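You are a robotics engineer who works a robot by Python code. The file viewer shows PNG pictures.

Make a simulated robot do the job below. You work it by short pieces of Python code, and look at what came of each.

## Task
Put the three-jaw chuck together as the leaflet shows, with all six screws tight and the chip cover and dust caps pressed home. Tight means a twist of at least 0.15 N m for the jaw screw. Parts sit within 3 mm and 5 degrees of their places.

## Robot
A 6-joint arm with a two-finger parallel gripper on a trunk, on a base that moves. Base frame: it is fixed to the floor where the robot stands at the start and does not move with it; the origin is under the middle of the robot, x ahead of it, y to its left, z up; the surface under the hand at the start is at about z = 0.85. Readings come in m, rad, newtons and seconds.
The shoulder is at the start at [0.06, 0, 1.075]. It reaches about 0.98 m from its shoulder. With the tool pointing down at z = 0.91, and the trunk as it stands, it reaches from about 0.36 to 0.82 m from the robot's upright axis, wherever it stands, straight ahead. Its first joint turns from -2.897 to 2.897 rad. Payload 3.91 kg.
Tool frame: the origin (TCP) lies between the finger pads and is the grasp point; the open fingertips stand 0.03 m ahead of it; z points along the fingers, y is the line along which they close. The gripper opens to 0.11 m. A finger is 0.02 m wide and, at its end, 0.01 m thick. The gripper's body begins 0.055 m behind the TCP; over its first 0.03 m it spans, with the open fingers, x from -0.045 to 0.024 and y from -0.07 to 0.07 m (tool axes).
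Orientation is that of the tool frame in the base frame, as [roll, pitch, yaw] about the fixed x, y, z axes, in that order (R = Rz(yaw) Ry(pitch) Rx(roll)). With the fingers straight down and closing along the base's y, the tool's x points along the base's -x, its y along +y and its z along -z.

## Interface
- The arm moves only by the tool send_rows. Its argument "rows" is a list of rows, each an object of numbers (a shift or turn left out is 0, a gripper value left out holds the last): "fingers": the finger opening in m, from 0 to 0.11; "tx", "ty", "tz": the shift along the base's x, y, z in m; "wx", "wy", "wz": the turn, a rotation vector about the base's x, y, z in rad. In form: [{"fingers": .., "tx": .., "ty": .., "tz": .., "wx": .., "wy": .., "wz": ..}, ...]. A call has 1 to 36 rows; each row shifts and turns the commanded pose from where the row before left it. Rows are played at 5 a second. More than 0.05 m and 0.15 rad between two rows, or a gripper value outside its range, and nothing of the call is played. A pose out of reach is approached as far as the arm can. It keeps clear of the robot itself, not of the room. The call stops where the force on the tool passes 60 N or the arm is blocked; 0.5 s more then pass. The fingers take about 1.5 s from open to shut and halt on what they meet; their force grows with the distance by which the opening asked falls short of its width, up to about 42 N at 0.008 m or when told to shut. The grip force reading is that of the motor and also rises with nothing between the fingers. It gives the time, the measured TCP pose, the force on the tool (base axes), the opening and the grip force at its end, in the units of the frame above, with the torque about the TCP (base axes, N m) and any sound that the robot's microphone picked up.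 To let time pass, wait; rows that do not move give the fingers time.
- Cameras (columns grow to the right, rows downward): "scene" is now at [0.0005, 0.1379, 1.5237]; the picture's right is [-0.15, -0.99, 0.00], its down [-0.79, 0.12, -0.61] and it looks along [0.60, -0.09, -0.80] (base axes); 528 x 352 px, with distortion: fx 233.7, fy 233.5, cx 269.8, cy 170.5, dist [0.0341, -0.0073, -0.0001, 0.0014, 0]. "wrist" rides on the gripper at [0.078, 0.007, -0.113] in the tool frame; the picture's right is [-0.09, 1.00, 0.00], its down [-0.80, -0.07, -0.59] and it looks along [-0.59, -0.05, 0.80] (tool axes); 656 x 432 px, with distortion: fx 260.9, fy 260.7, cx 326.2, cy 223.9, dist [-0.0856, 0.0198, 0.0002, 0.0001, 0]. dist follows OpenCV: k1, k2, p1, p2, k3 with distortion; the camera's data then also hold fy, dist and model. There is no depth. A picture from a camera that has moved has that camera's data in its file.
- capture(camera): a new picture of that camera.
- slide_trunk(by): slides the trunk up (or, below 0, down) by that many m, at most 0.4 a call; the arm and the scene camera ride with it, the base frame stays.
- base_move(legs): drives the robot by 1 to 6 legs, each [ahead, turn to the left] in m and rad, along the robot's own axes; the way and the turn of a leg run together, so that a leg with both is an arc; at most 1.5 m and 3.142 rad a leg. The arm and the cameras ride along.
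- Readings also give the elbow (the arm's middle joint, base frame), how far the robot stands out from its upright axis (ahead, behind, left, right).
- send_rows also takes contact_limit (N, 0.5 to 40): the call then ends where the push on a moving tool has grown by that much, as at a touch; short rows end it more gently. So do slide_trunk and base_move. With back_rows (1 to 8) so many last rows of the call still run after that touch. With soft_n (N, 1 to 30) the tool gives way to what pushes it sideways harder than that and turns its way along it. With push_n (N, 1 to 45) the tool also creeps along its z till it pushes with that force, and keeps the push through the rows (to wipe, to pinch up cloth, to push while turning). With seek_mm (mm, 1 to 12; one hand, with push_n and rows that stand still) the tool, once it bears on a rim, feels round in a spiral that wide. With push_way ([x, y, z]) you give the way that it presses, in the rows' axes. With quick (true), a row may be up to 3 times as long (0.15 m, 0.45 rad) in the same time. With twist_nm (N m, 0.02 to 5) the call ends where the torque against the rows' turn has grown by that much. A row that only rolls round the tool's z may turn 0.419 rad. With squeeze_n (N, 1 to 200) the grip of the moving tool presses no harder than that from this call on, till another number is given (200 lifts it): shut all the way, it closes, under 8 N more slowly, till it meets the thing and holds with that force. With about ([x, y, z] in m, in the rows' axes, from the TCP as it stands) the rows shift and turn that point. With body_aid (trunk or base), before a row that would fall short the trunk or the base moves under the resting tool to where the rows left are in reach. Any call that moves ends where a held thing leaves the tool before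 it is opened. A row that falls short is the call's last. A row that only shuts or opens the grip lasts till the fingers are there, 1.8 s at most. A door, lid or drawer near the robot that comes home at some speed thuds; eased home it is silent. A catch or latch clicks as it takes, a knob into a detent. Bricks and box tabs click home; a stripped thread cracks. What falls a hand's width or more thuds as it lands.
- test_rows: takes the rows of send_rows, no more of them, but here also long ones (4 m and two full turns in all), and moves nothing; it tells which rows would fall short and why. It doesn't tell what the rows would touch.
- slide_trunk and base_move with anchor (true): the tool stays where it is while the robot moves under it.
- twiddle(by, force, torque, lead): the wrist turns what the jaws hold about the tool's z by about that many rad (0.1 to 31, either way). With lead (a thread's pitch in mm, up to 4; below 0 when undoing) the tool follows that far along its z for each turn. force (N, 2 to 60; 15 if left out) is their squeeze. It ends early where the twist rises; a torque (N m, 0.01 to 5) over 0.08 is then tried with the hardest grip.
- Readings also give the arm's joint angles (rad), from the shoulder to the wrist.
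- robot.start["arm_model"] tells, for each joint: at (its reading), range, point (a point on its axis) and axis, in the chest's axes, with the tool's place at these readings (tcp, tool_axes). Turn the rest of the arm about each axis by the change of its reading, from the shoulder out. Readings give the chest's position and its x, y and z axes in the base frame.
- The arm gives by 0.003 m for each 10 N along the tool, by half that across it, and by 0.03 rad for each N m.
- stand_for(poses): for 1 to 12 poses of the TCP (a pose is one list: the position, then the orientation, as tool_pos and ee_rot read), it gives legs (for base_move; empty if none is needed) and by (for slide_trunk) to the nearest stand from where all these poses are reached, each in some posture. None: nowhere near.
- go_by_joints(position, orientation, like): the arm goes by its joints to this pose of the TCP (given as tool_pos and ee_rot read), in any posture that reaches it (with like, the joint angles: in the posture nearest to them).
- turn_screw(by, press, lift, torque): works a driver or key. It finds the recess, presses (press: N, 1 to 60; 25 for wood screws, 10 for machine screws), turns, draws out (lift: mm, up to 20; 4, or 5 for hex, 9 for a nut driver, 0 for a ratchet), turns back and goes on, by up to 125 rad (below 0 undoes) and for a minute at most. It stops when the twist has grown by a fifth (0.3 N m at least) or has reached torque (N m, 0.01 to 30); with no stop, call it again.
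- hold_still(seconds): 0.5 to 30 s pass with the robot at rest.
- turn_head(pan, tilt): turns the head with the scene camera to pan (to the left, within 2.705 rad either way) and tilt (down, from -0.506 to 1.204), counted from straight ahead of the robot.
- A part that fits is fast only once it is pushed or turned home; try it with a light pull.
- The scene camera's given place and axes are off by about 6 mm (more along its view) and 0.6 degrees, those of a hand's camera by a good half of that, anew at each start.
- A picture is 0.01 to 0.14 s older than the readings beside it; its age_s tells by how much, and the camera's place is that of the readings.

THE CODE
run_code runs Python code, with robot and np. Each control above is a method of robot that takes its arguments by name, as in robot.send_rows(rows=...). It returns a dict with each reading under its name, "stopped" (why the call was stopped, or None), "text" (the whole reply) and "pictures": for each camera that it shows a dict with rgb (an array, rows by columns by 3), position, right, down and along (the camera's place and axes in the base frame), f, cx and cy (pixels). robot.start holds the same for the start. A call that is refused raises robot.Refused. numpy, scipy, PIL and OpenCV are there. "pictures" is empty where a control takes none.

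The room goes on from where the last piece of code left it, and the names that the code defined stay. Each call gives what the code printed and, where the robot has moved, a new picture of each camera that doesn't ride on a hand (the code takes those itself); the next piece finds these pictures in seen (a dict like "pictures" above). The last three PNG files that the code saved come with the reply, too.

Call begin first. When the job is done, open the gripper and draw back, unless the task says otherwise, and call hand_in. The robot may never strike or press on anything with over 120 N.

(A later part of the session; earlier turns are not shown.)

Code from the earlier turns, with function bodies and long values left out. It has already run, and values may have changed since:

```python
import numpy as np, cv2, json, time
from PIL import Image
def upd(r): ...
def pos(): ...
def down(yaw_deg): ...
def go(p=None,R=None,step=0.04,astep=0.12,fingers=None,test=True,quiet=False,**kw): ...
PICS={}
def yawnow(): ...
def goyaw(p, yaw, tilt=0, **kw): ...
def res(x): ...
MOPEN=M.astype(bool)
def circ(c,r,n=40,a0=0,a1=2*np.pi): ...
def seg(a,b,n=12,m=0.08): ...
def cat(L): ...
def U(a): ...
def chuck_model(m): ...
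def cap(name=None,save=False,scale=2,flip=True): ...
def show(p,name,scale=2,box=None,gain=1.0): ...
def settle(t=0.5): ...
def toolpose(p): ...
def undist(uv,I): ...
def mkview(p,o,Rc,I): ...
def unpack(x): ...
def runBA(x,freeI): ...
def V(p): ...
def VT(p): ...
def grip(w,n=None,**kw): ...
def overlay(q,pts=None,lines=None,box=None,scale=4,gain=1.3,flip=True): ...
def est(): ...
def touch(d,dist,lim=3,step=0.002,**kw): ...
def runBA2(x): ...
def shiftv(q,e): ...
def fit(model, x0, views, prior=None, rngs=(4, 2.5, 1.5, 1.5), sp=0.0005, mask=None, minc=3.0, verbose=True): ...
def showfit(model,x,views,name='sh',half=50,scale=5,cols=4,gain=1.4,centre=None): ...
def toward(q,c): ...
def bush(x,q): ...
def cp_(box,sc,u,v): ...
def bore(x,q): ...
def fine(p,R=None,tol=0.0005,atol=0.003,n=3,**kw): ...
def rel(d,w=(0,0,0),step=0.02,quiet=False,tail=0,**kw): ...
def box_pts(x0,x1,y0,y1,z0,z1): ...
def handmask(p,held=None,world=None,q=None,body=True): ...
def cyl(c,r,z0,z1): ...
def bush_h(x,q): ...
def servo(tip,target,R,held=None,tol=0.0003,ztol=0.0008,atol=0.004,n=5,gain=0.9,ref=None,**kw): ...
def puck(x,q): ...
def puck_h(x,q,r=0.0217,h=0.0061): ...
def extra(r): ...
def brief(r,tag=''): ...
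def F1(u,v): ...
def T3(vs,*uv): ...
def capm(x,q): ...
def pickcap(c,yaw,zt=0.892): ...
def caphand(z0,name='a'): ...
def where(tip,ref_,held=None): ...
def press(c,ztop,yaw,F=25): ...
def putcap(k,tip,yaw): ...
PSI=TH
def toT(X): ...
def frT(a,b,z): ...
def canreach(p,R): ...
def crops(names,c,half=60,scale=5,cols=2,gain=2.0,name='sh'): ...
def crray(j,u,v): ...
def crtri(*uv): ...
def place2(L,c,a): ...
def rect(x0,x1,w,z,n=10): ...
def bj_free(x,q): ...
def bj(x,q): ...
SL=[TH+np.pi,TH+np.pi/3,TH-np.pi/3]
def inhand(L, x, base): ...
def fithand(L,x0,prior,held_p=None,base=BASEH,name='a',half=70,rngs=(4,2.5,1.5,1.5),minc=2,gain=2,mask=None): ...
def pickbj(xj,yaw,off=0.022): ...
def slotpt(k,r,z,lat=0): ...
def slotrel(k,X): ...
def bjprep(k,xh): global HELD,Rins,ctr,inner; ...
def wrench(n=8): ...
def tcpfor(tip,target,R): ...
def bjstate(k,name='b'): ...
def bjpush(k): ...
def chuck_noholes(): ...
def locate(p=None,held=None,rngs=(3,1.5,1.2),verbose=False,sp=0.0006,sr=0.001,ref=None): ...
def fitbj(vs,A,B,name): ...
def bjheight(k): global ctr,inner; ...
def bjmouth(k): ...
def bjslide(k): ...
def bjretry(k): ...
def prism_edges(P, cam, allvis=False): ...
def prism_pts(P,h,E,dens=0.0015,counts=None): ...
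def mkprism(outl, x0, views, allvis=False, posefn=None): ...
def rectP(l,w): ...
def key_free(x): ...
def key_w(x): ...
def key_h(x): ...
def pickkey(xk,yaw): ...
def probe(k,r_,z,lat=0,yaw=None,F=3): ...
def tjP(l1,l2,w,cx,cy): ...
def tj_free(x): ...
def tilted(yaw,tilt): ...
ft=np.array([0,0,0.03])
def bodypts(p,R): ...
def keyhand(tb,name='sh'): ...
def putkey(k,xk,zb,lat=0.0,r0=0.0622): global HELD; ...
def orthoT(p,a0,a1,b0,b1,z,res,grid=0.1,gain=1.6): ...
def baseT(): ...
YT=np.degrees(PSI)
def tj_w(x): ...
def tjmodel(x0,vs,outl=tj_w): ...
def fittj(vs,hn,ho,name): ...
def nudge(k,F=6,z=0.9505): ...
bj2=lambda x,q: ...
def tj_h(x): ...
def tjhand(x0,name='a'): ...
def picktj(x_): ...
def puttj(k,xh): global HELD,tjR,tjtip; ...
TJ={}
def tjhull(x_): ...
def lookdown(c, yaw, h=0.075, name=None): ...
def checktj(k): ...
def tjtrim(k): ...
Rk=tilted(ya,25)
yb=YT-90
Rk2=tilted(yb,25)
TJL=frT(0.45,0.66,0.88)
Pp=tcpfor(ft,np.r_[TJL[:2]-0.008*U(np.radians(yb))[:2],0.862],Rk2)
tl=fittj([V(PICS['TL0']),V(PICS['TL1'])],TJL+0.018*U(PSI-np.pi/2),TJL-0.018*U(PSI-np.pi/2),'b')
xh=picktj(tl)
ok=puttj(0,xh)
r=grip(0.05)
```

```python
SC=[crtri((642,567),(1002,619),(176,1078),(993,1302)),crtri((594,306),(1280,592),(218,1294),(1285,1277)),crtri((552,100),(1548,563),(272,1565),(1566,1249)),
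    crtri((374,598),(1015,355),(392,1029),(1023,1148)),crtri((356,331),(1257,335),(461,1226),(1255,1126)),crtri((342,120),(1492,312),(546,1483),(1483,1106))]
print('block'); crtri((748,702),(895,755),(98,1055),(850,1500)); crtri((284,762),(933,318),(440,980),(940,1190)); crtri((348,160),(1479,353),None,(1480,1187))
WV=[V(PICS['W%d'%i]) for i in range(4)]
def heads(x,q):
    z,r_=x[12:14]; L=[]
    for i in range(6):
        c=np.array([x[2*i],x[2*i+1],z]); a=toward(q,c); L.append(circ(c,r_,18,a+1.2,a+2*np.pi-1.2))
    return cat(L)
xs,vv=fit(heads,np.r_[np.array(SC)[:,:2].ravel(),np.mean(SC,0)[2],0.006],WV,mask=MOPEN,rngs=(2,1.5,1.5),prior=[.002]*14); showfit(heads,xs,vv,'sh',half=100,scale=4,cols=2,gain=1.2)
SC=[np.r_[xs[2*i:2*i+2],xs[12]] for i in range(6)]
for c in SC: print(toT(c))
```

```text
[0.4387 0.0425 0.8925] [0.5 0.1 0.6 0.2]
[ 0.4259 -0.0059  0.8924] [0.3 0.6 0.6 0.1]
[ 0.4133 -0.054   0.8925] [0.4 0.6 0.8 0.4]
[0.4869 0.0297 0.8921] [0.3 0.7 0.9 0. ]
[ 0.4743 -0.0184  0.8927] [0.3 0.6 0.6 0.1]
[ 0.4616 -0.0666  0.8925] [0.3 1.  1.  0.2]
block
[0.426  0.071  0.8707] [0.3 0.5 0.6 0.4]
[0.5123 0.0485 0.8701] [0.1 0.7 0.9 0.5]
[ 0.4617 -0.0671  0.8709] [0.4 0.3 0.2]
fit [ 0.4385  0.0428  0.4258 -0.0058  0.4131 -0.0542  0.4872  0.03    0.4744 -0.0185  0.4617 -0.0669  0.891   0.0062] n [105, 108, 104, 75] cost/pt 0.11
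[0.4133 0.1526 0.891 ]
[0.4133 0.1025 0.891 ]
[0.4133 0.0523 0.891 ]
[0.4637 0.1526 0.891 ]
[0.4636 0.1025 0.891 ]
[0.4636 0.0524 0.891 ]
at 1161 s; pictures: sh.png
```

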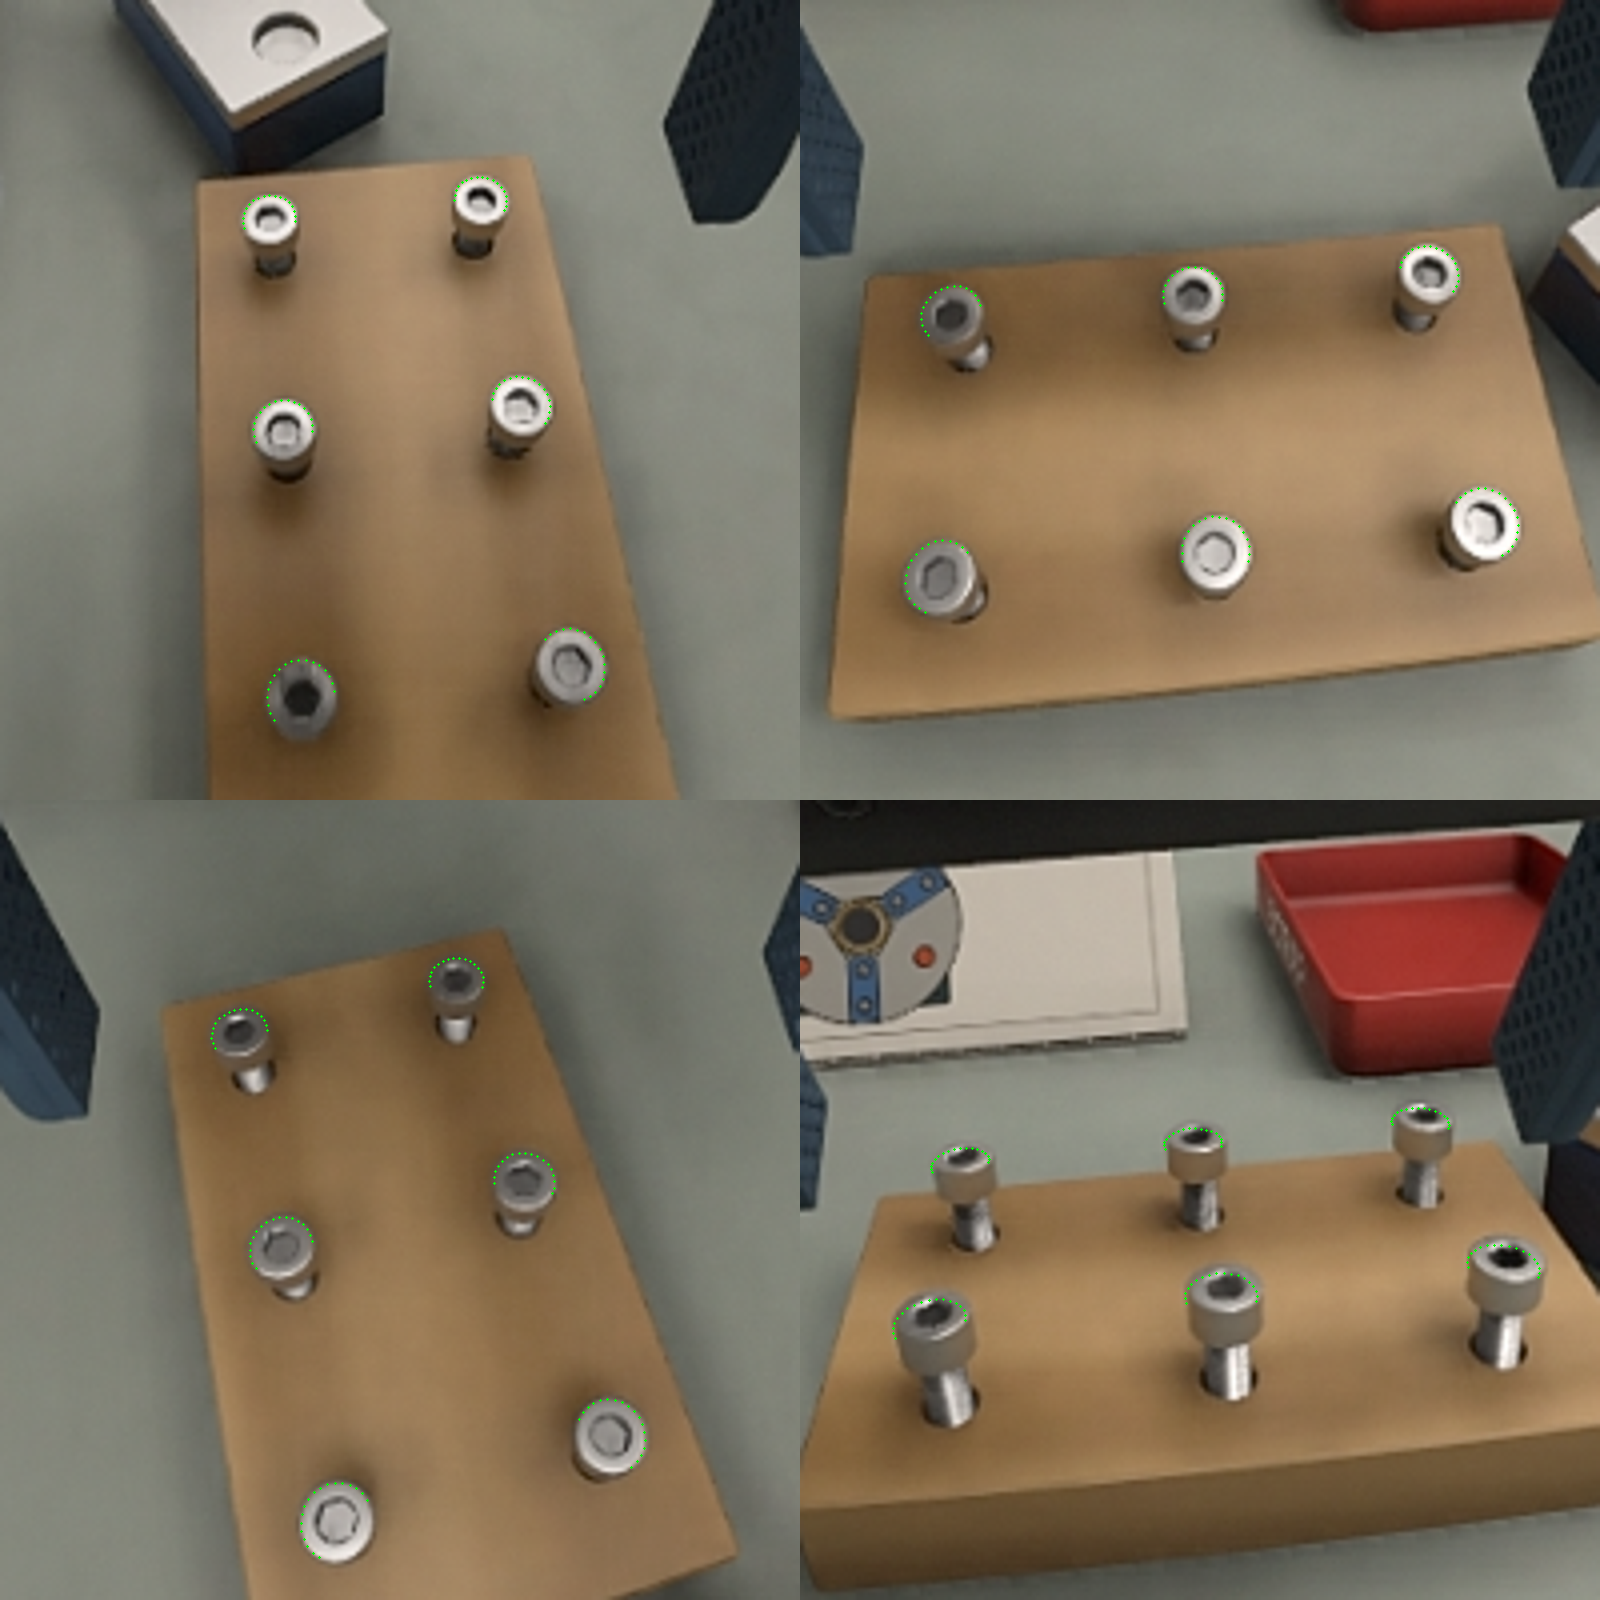

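```python
def pickscrew(i,yaw):
    c=SC[i]; goyaw([c[0],c[1],0.99],yaw,quiet=True,fingers=0.028); go([c[0],c[1],0.935],down(yaw),quiet=True)
    fine([c[0],c[1],0.9155],down(yaw),n=3,tol=0.0007,atol=0.005)
    r=grip(0.0,2,squeeze_n=200); brief(r); t,Rm=est(); tb=Rm.T@(np.array([c[0],c[1],0.8925])-t); print('table-based',tb)
    r=rel([0,0,0.028],step=0.004,quiet=True,contact_limit=6); rel([0,0,0.04],quiet=True)
    return tb
go(frT(0.42,0.11,1.0),down(YT),quiet=True)
tb=pickscrew(0,YT-90)
p=cap('hs0'); qt=VT(p)
L=[circ([tb[0],-0.0003,tb[2]],0.0065,30)[0],circ([tb[0],-0.0003,tb[2]+0.008],0.0065,30)[0],circ([tb[0],-0.0003,tb[2]+0.038],0.004,30)[0]]
S=Image.new('RGB',(1440,960)); S.paste(overlay(qt,box=(298,215,358,295),scale=12),(0,0)); S.paste(overlay(qt,lines=L,box=(298,215,358,295),scale=12),(720,0)); S.save('a.png')
```

```text
fine err mm [0.7428 0.4968 0.4616] mrad [-1.0433 -1.0127 -3.9984] it 3
 t=1169.7 p [0.4377 0.0443 0.9166] rpy [3.139 0.001 1.309] F [0.8, 0.3, 0.8] T [0.0, 0.01, -0.03] w 0.0121 g 42.1 ['mean force: [-0.25, -0.12, -0.02]']
table-based [-0.0007  0.0007  0.0241]
at 1173 s; pictures: scene, a.png
```

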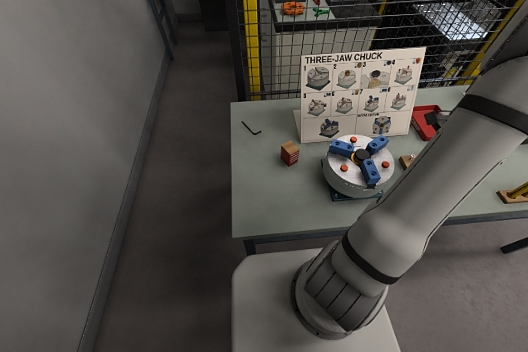

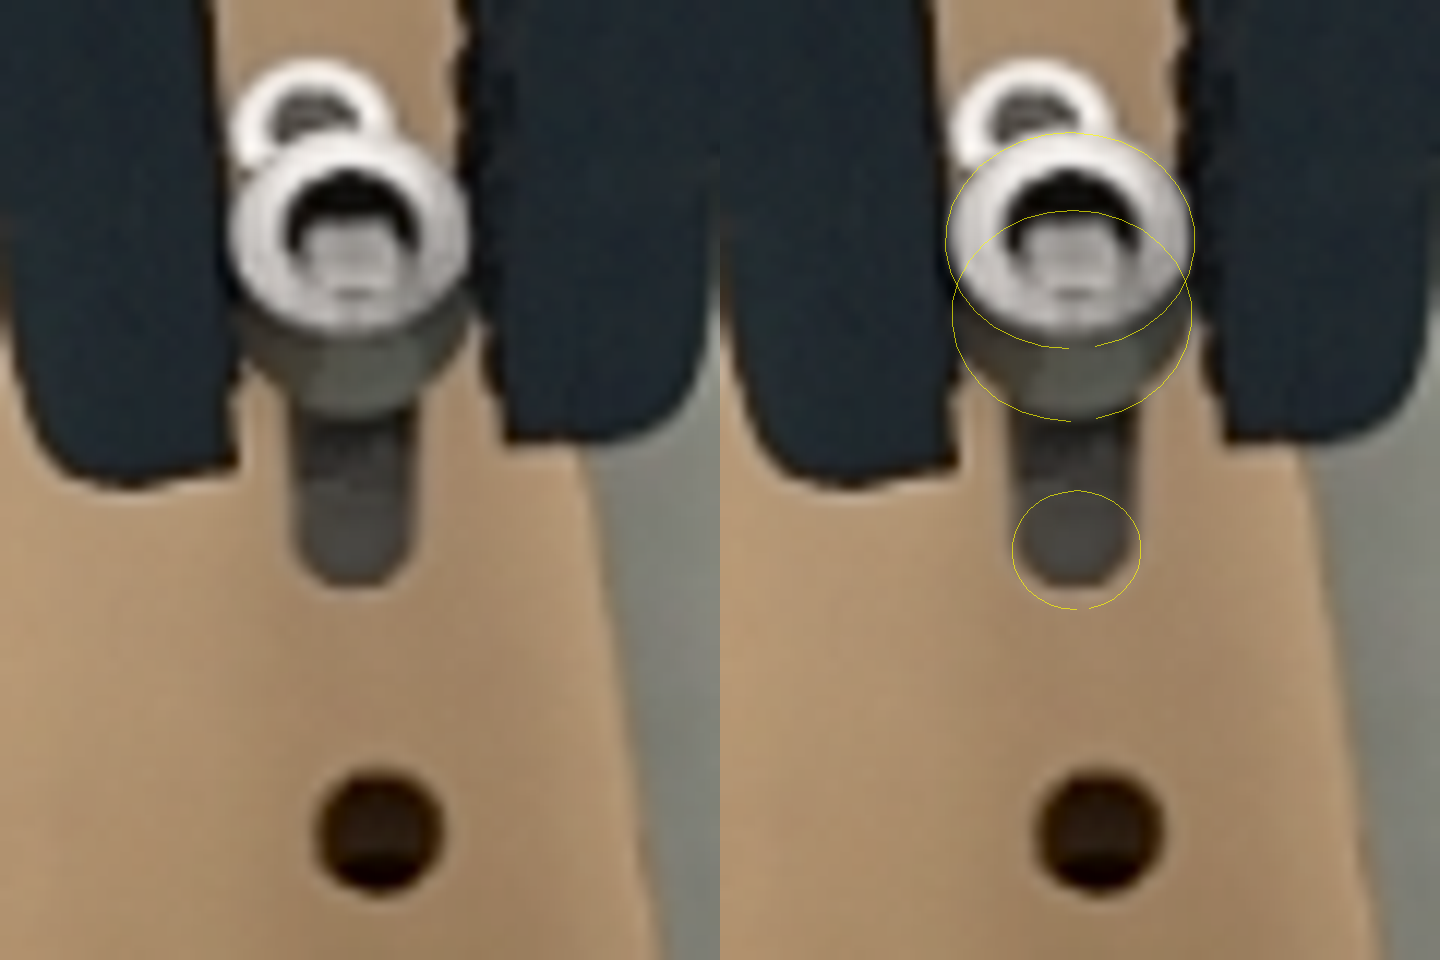

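```python
def holept(k,j,z): # j: 0 inner, 1 outer
    return np.r_[TJ[k][:2]+(1 if j==0 else -1)*0.018*U(TJ[k][3])[:2],z]
def scrhand(tb,name='a'):
    p=cap(); qt=VT(p)
    def f(x,q):
        c=np.array([x[0],x[1],x[2]]); t_=np.array([x[3],x[4],x[2]+SLEN-0.001])
        return cat([circ(c+[0,0,0.0007],0.0063,14,2.0,2*np.pi-2.0),circ(c+[0,0,0.0075],0.0063,10,-0.9,0.9),circ(t_,0.0037,12,-1.4,1.4)]+[seg((c+t_)/2+[0,s*0.0039,0],t_+[0,s*0.0039,0],6) for s in(1,-1)])
    x_,_=fit(f,[tb[0],-0.0003,tb[2],tb[0],-0.0003],[qt],prior=[.001,.0005,.0004,.001,.001],sp=1e-6,mask=None,rngs=(2.5,1.5,1.5)); showfit(f,x_,[qt],name,half=32,scale=10,gain=1.3); return x_
SLEN=0.038
k=2; yaw=np.degrees(SL[k]); R=down(yaw); HELD=[cyl([0,0],0.008,0.02,0.065)]
go([pos()[0],pos()[1],1.1],quiet=True); goyaw(np.r_[TJ[k][:2],1.09],yaw,quiet=True)
tip=np.array([tb[0],-0.0003,tb[2]+SLEN])
servo(tip,np.r_[TJ[k][:2],0.998],R,HELD,tol=0.001,n=2)
r=touch([0,0,-1],0.012,2.5,0.0004); brief(r); q=locate(held=HELD); print(slotrel(k,q['t']+q['Rt']@tip))
rel([0,0,0.006],quiet=True); xs_=scrhand(tb)
```

```text
servo off mm [-0.63 -0.09 -0.42] mrad [ 7.5  4.4 -3.8] it 2 F [0.3, 0.3, -0.9]
 t=1180.8 p [0.5199 0.1914 1.0544] rpy [-3.14  -0.009  1.833] F [-0.4, -0.2, 1.0] T [0.0, -0.01, -0.03] w 0.0121 g 42.1 ["stopped in row 18: the force on the tool changed by as much as was asked; the commanded pose now lies on the row's line, as far along as the tool got"]
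[63.83 -1.06 31.83]
fit [-0.0007 -0.0001  0.024  -0.0015 -0.0002] n [34] cost/pt 0.11
at 1181 s; pictures: scene, a.png
```

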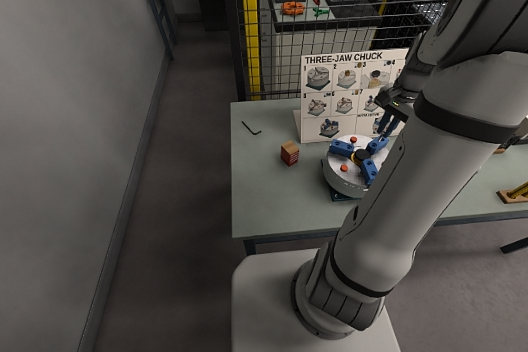

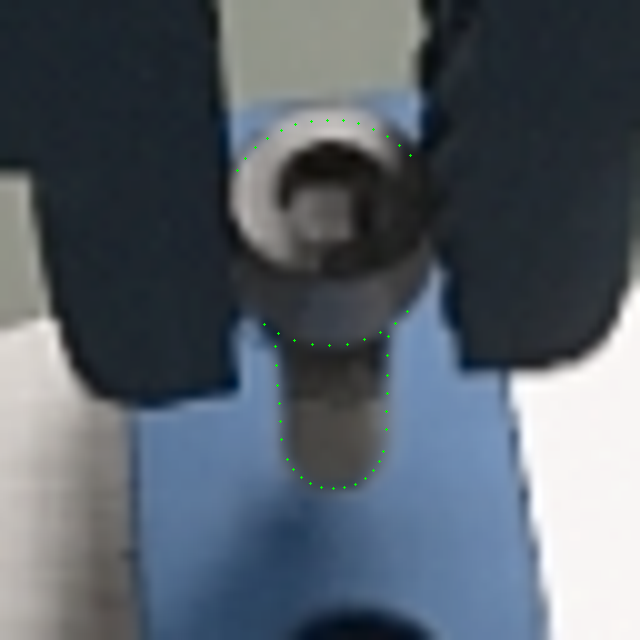

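```python
SLEN=0.037
def putscrew(k,j,tip):
    yaw=np.degrees(SL[k]); R=down(yaw)
    go(tcpfor(tip,holept(k,j,0.999),R),R,quiet=True,step=0.02)
    servo(tip,holept(k,j,0.996),R,HELD,tol=0.0008,ztol=0.002,n=3,atol=0.005)
    for t_ in range(4):
        servo(tip,holept(k,j,0.9865),R,HELD,tol=0.0004,ztol=0.001,n=7,atol=0.005,gain=0.75)
        r=touch([0,0,-1],0.036,3,0.001); brief(r)
        q=locate(held=HELD); d=slotrel(k,q['t']+q['Rt']@tip); print('tip',d,'hole',slotrel(k,holept(k,j,0.96)))
        overlay(q,box=(250,190,410,330),scale=6,gain=1.5).save('b.png')
        if d[2]<15: return d
        rel([0,0,0.003],quiet=True)
    return None
tip=np.array([-0.0009,-0.0002,0.0609]); d=putscrew(2,0,tip)
```

```text
servo off mm [-0.92  0.49 -0.02] mrad [8.6 3.7 4.6] it 3 F [-0.1, -0.2, -0.4]
servo off mm [-0.53  0.17 -0.06] mrad [-0.5  8.4  2. ] it 7 F [0.1, 0.2, -0.2]
 t=1194.7 p [0.515  0.2118 1.0238] rpy [-3.134 -0.002  1.841] F [0.2, -0.1, 0.7] T [-0.04, -0.03, 0.0] w 0.0121 g 42.4 ["stopped in row 27: the force on the tool changed by as much as was asked; the commanded pose now lies on the row's line, as far along as the tool got"]
tip [44.28 -0.68  2.95] hole [44.98 -0.81  0.03]
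at 1195 s; pictures: scene, b.png
```

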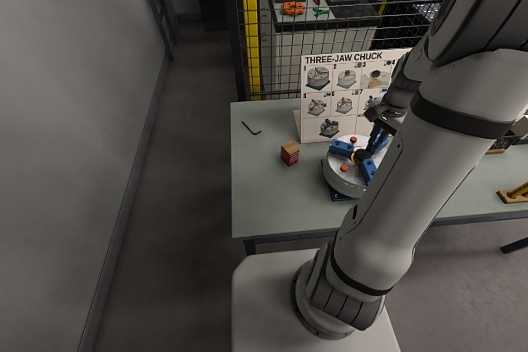

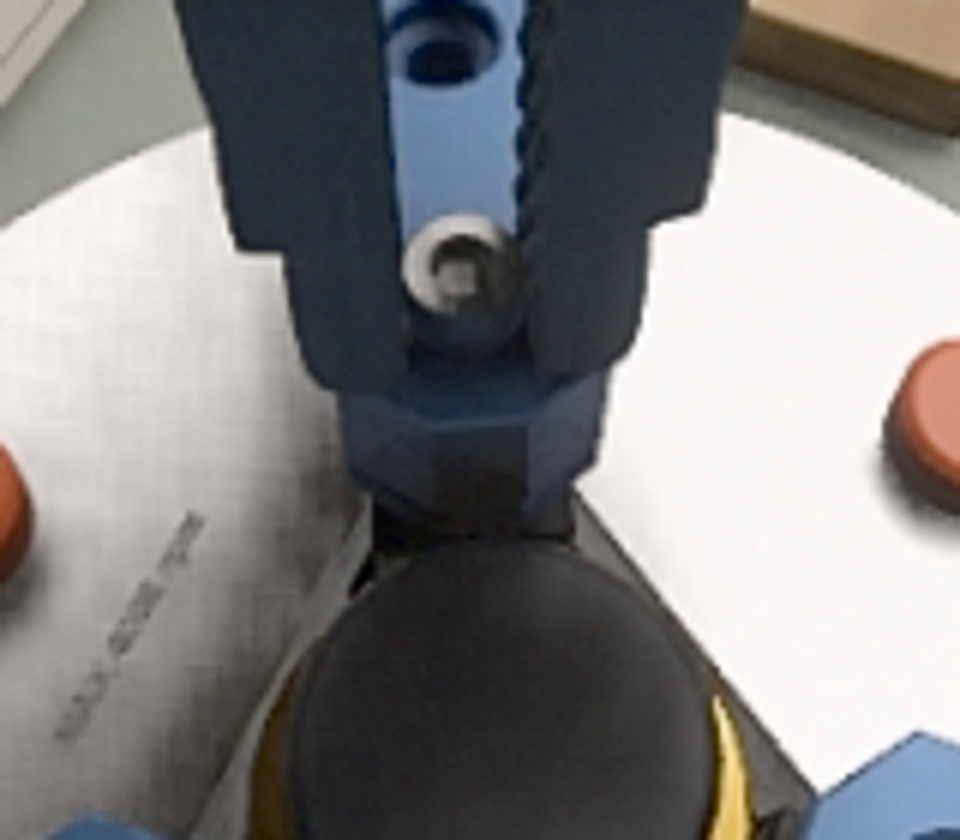

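```python
def headz(k,j,z,F=2.5,yaw=None):
    grip(0.0); c=holept(k,j,z+0.004); yaw=np.degrees(SL[k]) if yaw is None else yaw
    servo([0,0,0.03],c,down(yaw),tol=0.0015,ztol=0.002,n=2,atol=0.008)
    r=touch([0,0,-1],0.012,F,0.0005); q=locate(); d=slotrel(k,q['t']+q['Rt']@[0,0,0.03]); print('head top',d[2]); rel([0,0,0.012],quiet=True); return d[2]
r=grip(0.024); brief(r); rel([0,0,0.014],quiet=True)
h0=headz(2,0,1.0)
grip(0.022); servo([0,0,0.03],holept(2,0,0.96+h0/1000-0.0038),down(np.degrees(SL[2])),tol=0.0005,ztol=0.0004,n=5)
r=upd(robot.twiddle(by=12.6,force=12,lead=1.25)); print(r['text'])
p=cap(); q=locate(p); overlay(q,box=(250,190,410,330),scale=6,gain=1.5).save('b.png')
```

```text
t=1195.7 p [0.5142 0.2103 1.0233] rpy [-3.134 -0.002  1.841] F [-0.7, 0.2, -0.2] T [0.0, 0.0, -0.04] w 0.0239 g 0.1 ['mean force: [-0.07, -0.12, 0.13]']
servo off mm [ 0.05  0.64 -0.56] mrad [ 4.1 -3.9  3.4] it 1 F [0.0, 0.6, 0.3]
head top 41.17
servo off mm [-0.73 -0.29 -0.12] mrad [ 3.2 -2.9  2.5] it 5 F [0.7, 0.2, 0.8]
t: 1252.3
tool_pos: [0.5163, 0.2087, 1.025]
ee_rot: [-3.137, 0.003, 1.789]
contact_force: [0.1, -0.4, 0.4]
mean force: [0.0, -0.1, 0.44]
wrist_torque: [-0.03, 0.01, 0.0]
gripper_width: 0.0213
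grasp_force: 0.1
joint angles: [0.532, 0.255, 0.0, 2.059, -0.009, 0.827, 0.567]
elbow: [0.3084, 0.4224, 1.4524]
trunk travel left (down, up): [-0.5, 0.11]
robot x, y, heading: [0.1511, 0.5357, -0.259]
stands out: [0.496, 0.26, 0.263, 0.276]
chest position: [0.1533, 0.5361, 1.0734]
chest axes: [[0.966, -0.2585, -0.0001], [0.2585, 0.966, 0.0], [0.0001, 0.0, 1.0]]
head pan, tilt: [-0.099, 0.949]
fingers rolled: 12.601
strokes: 6
at 1252 s; pictures: scene, b.png
```

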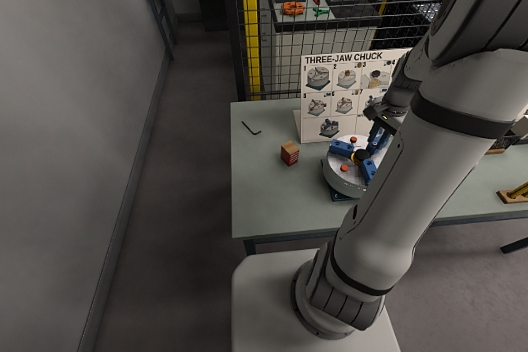

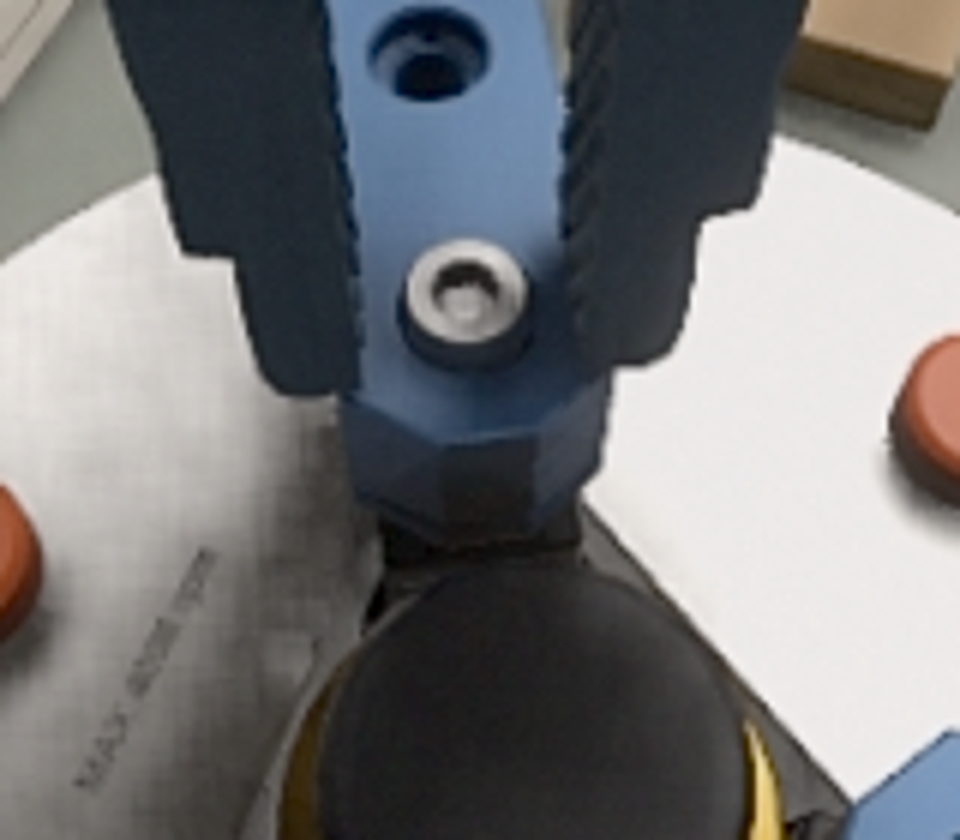

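```python
rel([0,0,0.014],quiet=True); h1=headz(2,0,1.0); print(h0,h1)
```

```text
servo off mm [ 0.71  0.09 -0.6 ] mrad [-5.6  4.   2.6] it 2 F [0.1, 0.0, 1.0]
head top 38.62
41.17 38.62
at 1259 s; pictures: scene
```

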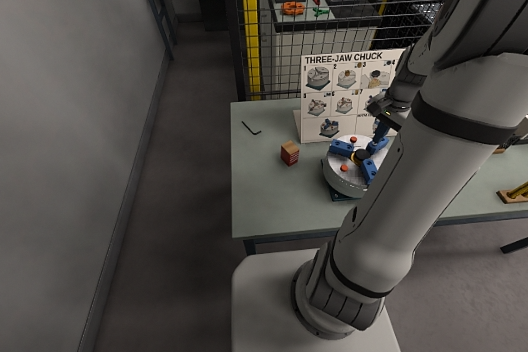

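```python
vs=[V(PICS['TL0']),V(PICS['TL1'])]
x_,vv=fit(tjmodel(tl,vs),tl,vs,prior=[.01,.01,.0005,.1],mask=MOPEN,sp=0.001)
for dep in (0.005,0.007,0.009):
    def f(x,q):
        L=[]
        for s in(1,-1):
            c=np.r_[x_[:2]+s*0.018*U(x_[3])[:2],0.8795-x[0]]; a=toward(q,c); L.append(circ(c,x[1],14,a+1.8,a+2*np.pi-1.8)); L.append(circ(c,0.0073,12,a+2.2,a+2*np.pi-2.2))
        return cat(L)
    xx,v2=fit(f,[dep,0.0046],vv,sp=1e-5,rngs=(1.5,1.2,1.2),prior=[.003,.0005])
showfit(f,xx,v2,'a',half=35,scale=10,gain=2)
```

```text
fit [ 0.6041  0.5238  0.8793 -1.8231] n [153, 132] cost/pt 0.12
fit [0.0066 0.0047] n [34, 37] cost/pt 0.13
fit [0.0067 0.0047] n [31, 37] cost/pt 0.11
fit [0.0097 0.0055] n [25, 25] cost/pt 0.21
at 1259 s; pictures: a.png
```

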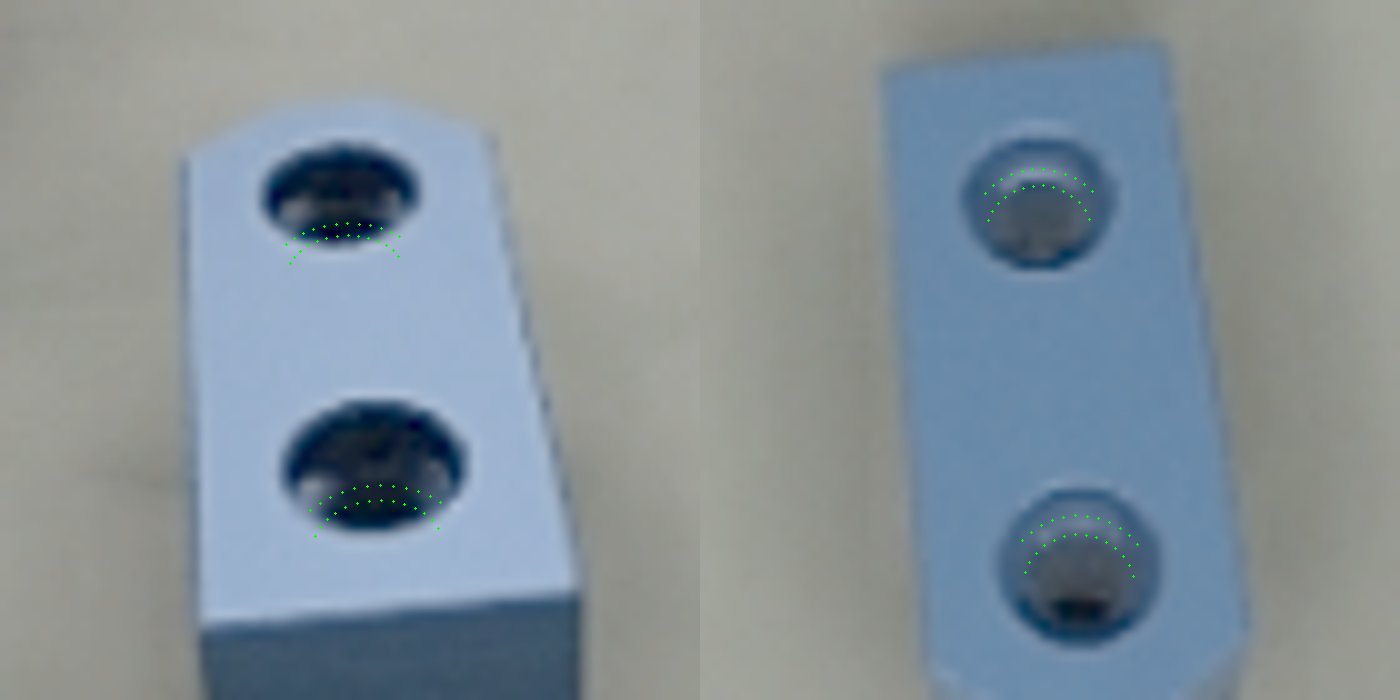

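```python
HZ={(2,0):h1}
def doscrew(i,k,j):
    global HELD
    go([pos()[0],pos()[1],1.09],quiet=True)
    tb=pickscrew(i,YT-90); HELD=[cyl([0,0],0.008,0.02,0.065)]
    go([pos()[0],pos()[1],1.1],quiet=True); goyaw(holept(k,j,1.09),np.degrees(SL[k]),quiet=True)
    xs_=scrhand(tb); tip=np.array([xs_[3]+0.0002,xs_[4],tb[2]+0.037])
    d=putscrew(k,j,tip)
    if d is None or d[2]>5.5: print('NOT IN'); return False
    r=grip(0.022); 
    if 'heard' in r['text']: brief(r)
    servo([0,0,0.03],holept(k,j,0.9974),down(np.degrees(SL[k])),tol=0.0005,ztol=0.0004,n=5,atol=0.005)
    r=upd(robot.twiddle(by=12.6,force=12,lead=1.25)); print(extra(r))
    q=locate(); overlay(q,box=(250,190,410,330),scale=6,gain=1.5).save('b.png')
    rel([0,0,0.014],quiet=True); HZ[k,j]=headz(k,j,1.0); return HZ[k,j]<39.6
print(doscrew(3,2,1))
```

```text
fine err mm [-0.8838  0.7242 -1.1126] mrad [2.6101 3.6753 1.9018] it 3
 t=1265.6 p [0.4854 0.0304 0.9139] rpy [-3.138 -0.002  1.317] F [-0.7, 0.5, -0.2] T [-0.02, 0.02, 0.02] w 0.0122 g 42.0 ['mean force: [-0.17, 0.07, -0.25]']
table-based [-0.0005  0.0011  0.0217]
fit [-0.0002 -0.0003  0.0217 -0.0005  0.0002] n [37] cost/pt 0.12
servo off mm [ 0.   -0.76  0.1 ] mrad [ 1.7  2.  -2.1] it 1 F [0.2, -0.2, -0.8]
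servo off mm [-0.14  0.6   0.29] mrad [ 0.9  1.6 -2.1] it 7 F [0.3, -0.1, 0.0]
 t=1281.2 p [0.524  0.175  1.0242] rpy [-3.139 -0.002  1.837] F [0.9, 1.5, 0.9] T [-0.04, -0.02, -0.01] w 0.0121 g 42.5 ["stopped in row 24: the force on the tool changed by as much as was asked; the commanded pose now lies on the row's line, as far along as the tool got"]
tip [81.02 -0.22  4.55] hole [80.98 -0.84  0.03]
servo off mm [-0.17  0.48 -0.54] mrad [ 1.2  2.7 -2.2] it 5 F [-0.2, -0.4, 0.9]
['mean force: [-0.14, 0.14, 0.13]', 'fingers rolled: 12.601', 'strokes: 6']
servo off mm [ 0.08 -0.64  0.49] mrad [ 2.  -6.1 -1.5] it 1 F [0.5, -0.2, -0.3]
head top 38.58
True
at 1336 s; pictures: scene, a.png, b.png
```

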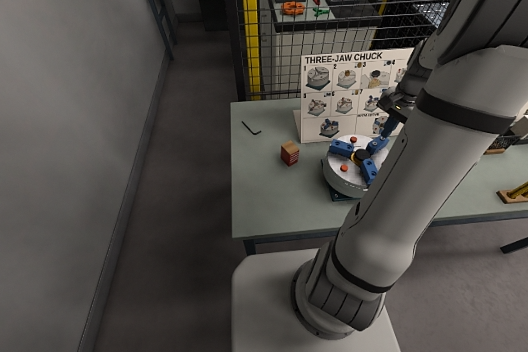

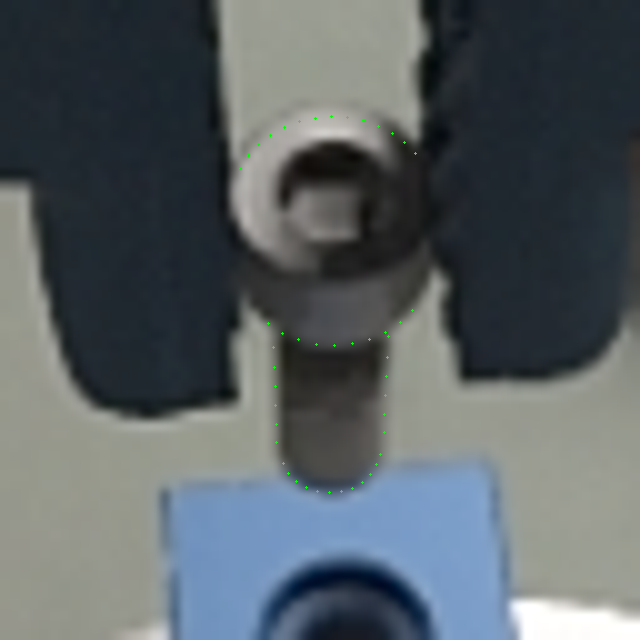

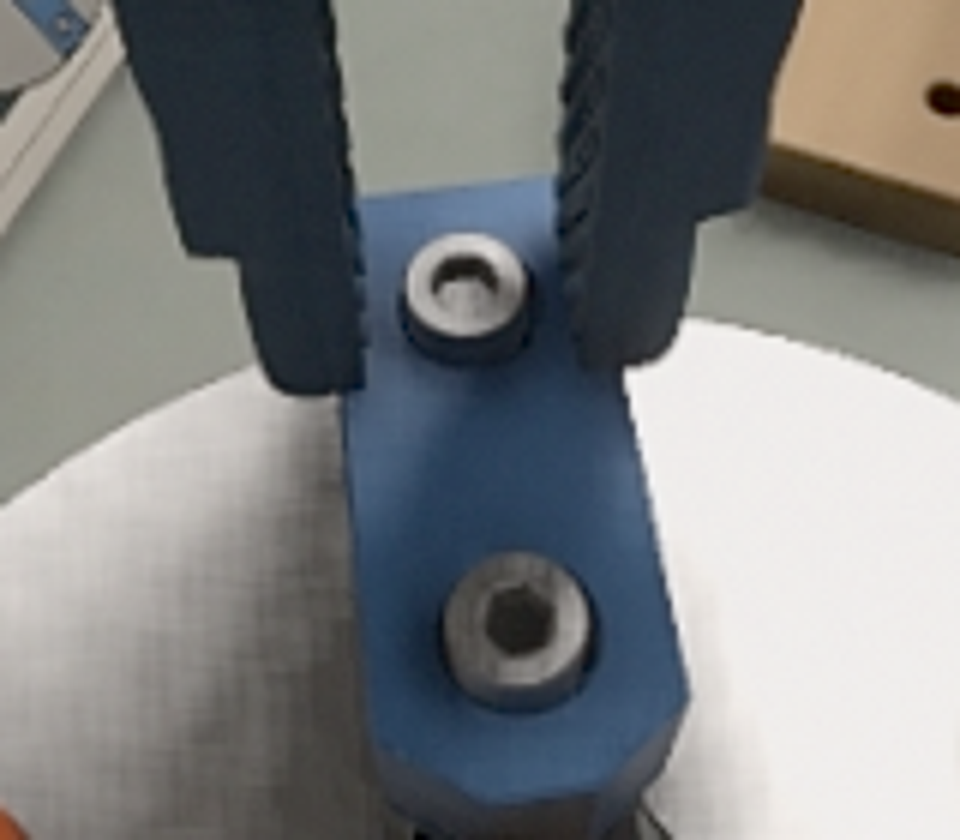

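```python
ok=doscrew(1,1,0); print(ok)
if ok: ok=doscrew(4,1,1); print(ok)
```

```text
fine err mm [ 0.2279 -0.1693 -0.1955] mrad [ 0.1386  5.6025 -1.1421] it 3
 t=1342.8 p [ 0.4254 -0.0054  0.914 ] rpy [-3.135  0.001  1.312] F [0.7, 0.2, -0.2] T [0.01, 0.0, 0.01] w 0.0123 g 42.2 ['mean force: [0.06, -0.05, -0.03]']
table-based [0.     0.0002 0.0226]
fit [-0.0001 -0.0003  0.0225  0.0002  0.0001] n [33] cost/pt 0.27
servo off mm [0.43 0.37 1.48] mrad [ 2.1 -2.5  1.6] it 1 F [0.0, 0.1, 0.8]
servo off mm [ 0.12  0.14 -0.27] mrad [ 1.9 -2.6  2.3] it 3 F [0.1, -0.7, -0.6]
 t=1359.8 p [0.5334 0.2849 1.0246] rpy [ 3.141  0.003 -2.348] F [-0.7, -0.7, -0.6] T [-0.02, -0.01, -0.01] w 0.0122 g 42.3 ["stopped in row 25: the force on the tool changed by as much as was asked; the commanded pose now lies on the row's line, as far along as the tool got"]
tip [42.79  0.35  3.92] hole [42.74  0.11  0.03]
servo off mm [ 0.3   0.24 -0.25] mrad [ 1.6 -2.   1.8] it 3 F [-0.8, 0.1, 0.9]
['mean force: [-0.17, -0.21, 0.04]', 'fingers rolled: 12.601', 'strokes: 5']
Traceback (most recent call last):
  File "code103", line 2, in <module>
    ok=doscrew(1,1,0); print(ok)
  File "code102", line 16, in doscrew
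    rel([0,0,0.014],quiet=True); HZ[k,j]=headz(k,j,1.0); return HZ[k,j]<39.6
                                         ~~~~~^^^^^^^^^
  File "code99", line 4, in headz
    servo([0,0,0.03],c,down(yaw),tol=0.0015,ztol=0.002,n=2,atol=0.008)
    ~~~~~^^^^^^^^^^^^^^^^^^^^^^^^^^^^^^^^^^^^^^^^^^^^^^^^^^^^^^^^^^^^^
  File "code23", line 10, in servo
    r=upd(robot.send_rows(rows=mkrows(dp,g*dw,0.01,0.08)+[{}],**kw))
          ~~~~~~~~~~~~~~~^^^^^^^^^^^^^^^^^^^^^^^^^^^^^^^^^^^^^^^^^^
Refused: the rows must be a list of 1 to 36 entries
at 1402 s; pictures: scene, a.png, b.png
```

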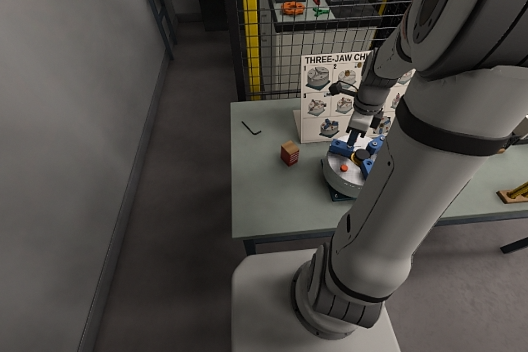

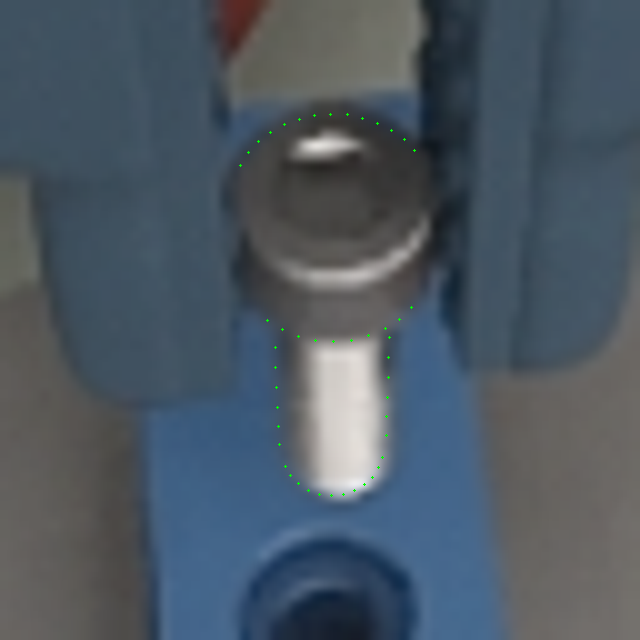

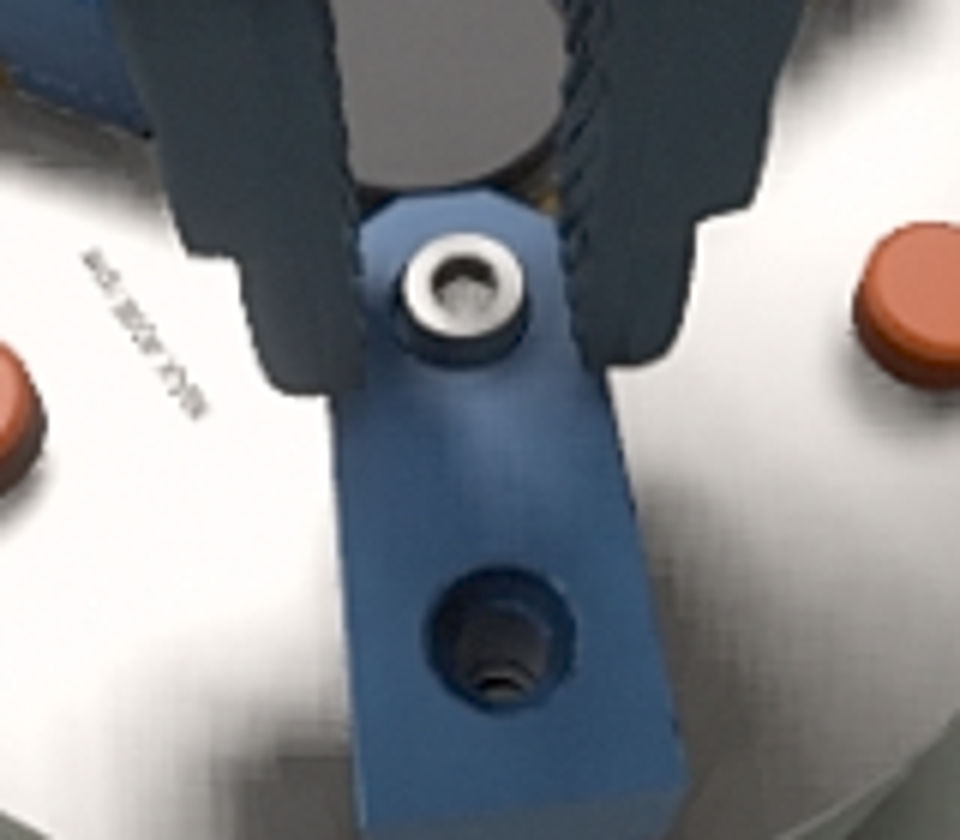

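```python
def headz(k,j,z,F=2.5,yaw=None):
    grip(0.0); c=holept(k,j,z+0.004); yaw=np.degrees(SL[k]) if yaw is None else yaw
    if abs((yawnow()-yaw+180)%360-180)>15: goyaw(c+[0,0,0.04],yaw,quiet=True)
    servo([0,0,0.03],c,down(yaw),tol=0.0015,ztol=0.002,n=2,atol=0.008)
    r=touch([0,0,-1],0.012,F,0.0005); q=locate(); d=slotrel(k,q['t']+q['Rt']@[0,0,0.03]); print('head top',d[2]); rel([0,0,0.012],quiet=True); return d[2]
HZ[1,0]=headz(1,0,1.0)
if HZ[1,0]<39.6: ok=doscrew(4,1,1); print(ok)
```

```text
servo off mm [1.3  0.05 0.75] mrad [-2.3 -3.  -1.3] it 1 F [0.2, 0.2, 0.4]
head top 38.37
fine err mm [1.0649 1.275  0.4424] mrad [-0.96   -2.2654 -1.7778] it 3
 t=1422.3 p [ 0.4751 -0.0171  0.9158] rpy [-3.135 -0.002  1.313] F [-0.4, -0.4, 0.2] T [0.01, 0.02, 0.0] w 0.0122 g 41.8 ['mean force: [0.08, -0.07, -0.05]']
table-based [-0.0019 -0.001   0.0241]
fit [-0.0017 -0.0006  0.0241 -0.0016 -0.0008] n [30] cost/pt 0.24
servo off mm [-0.25 -0.15  0.62] mrad [-2.5 -2.8  2.8] it 3 F [0.2, -0.8, 0.8]
servo off mm [-0.01 -0.18 -0.43] mrad [-2.  -1.1  1.2] it 5 F [0.3, 0.8, -0.4]
 t=1441.6 p [0.5568 0.308  1.0241] rpy [-3.139  0.002 -2.349] F [2.1, 0.7, -0.3] T [0.0, -0.01, 0.0] w 0.012 g 41.9 ["stopped in row 24: the force on the tool changed by as much as was asked; the commanded pose now lies on the row's line, as far along as the tool got"]
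tip [78.47 -0.2   3.23] hole [78.74  0.12  0.03]
servo off mm [0.48 0.47 0.12] mrad [-3.1  6.1  3.3] it 5 F [0.1, -0.3, -0.2]
['mean force: [-0.02, -0.09, 0.35]', 'fingers rolled: 12.601', 'strokes: 5']
servo off mm [ 0.85  0.07 -0.37] mrad [ 5.2  0.8 -2.8] it 1 F [0.0, 0.7, -0.2]
head top 38.03
True
at 1496 s; pictures: scene, a.png, b.png
```

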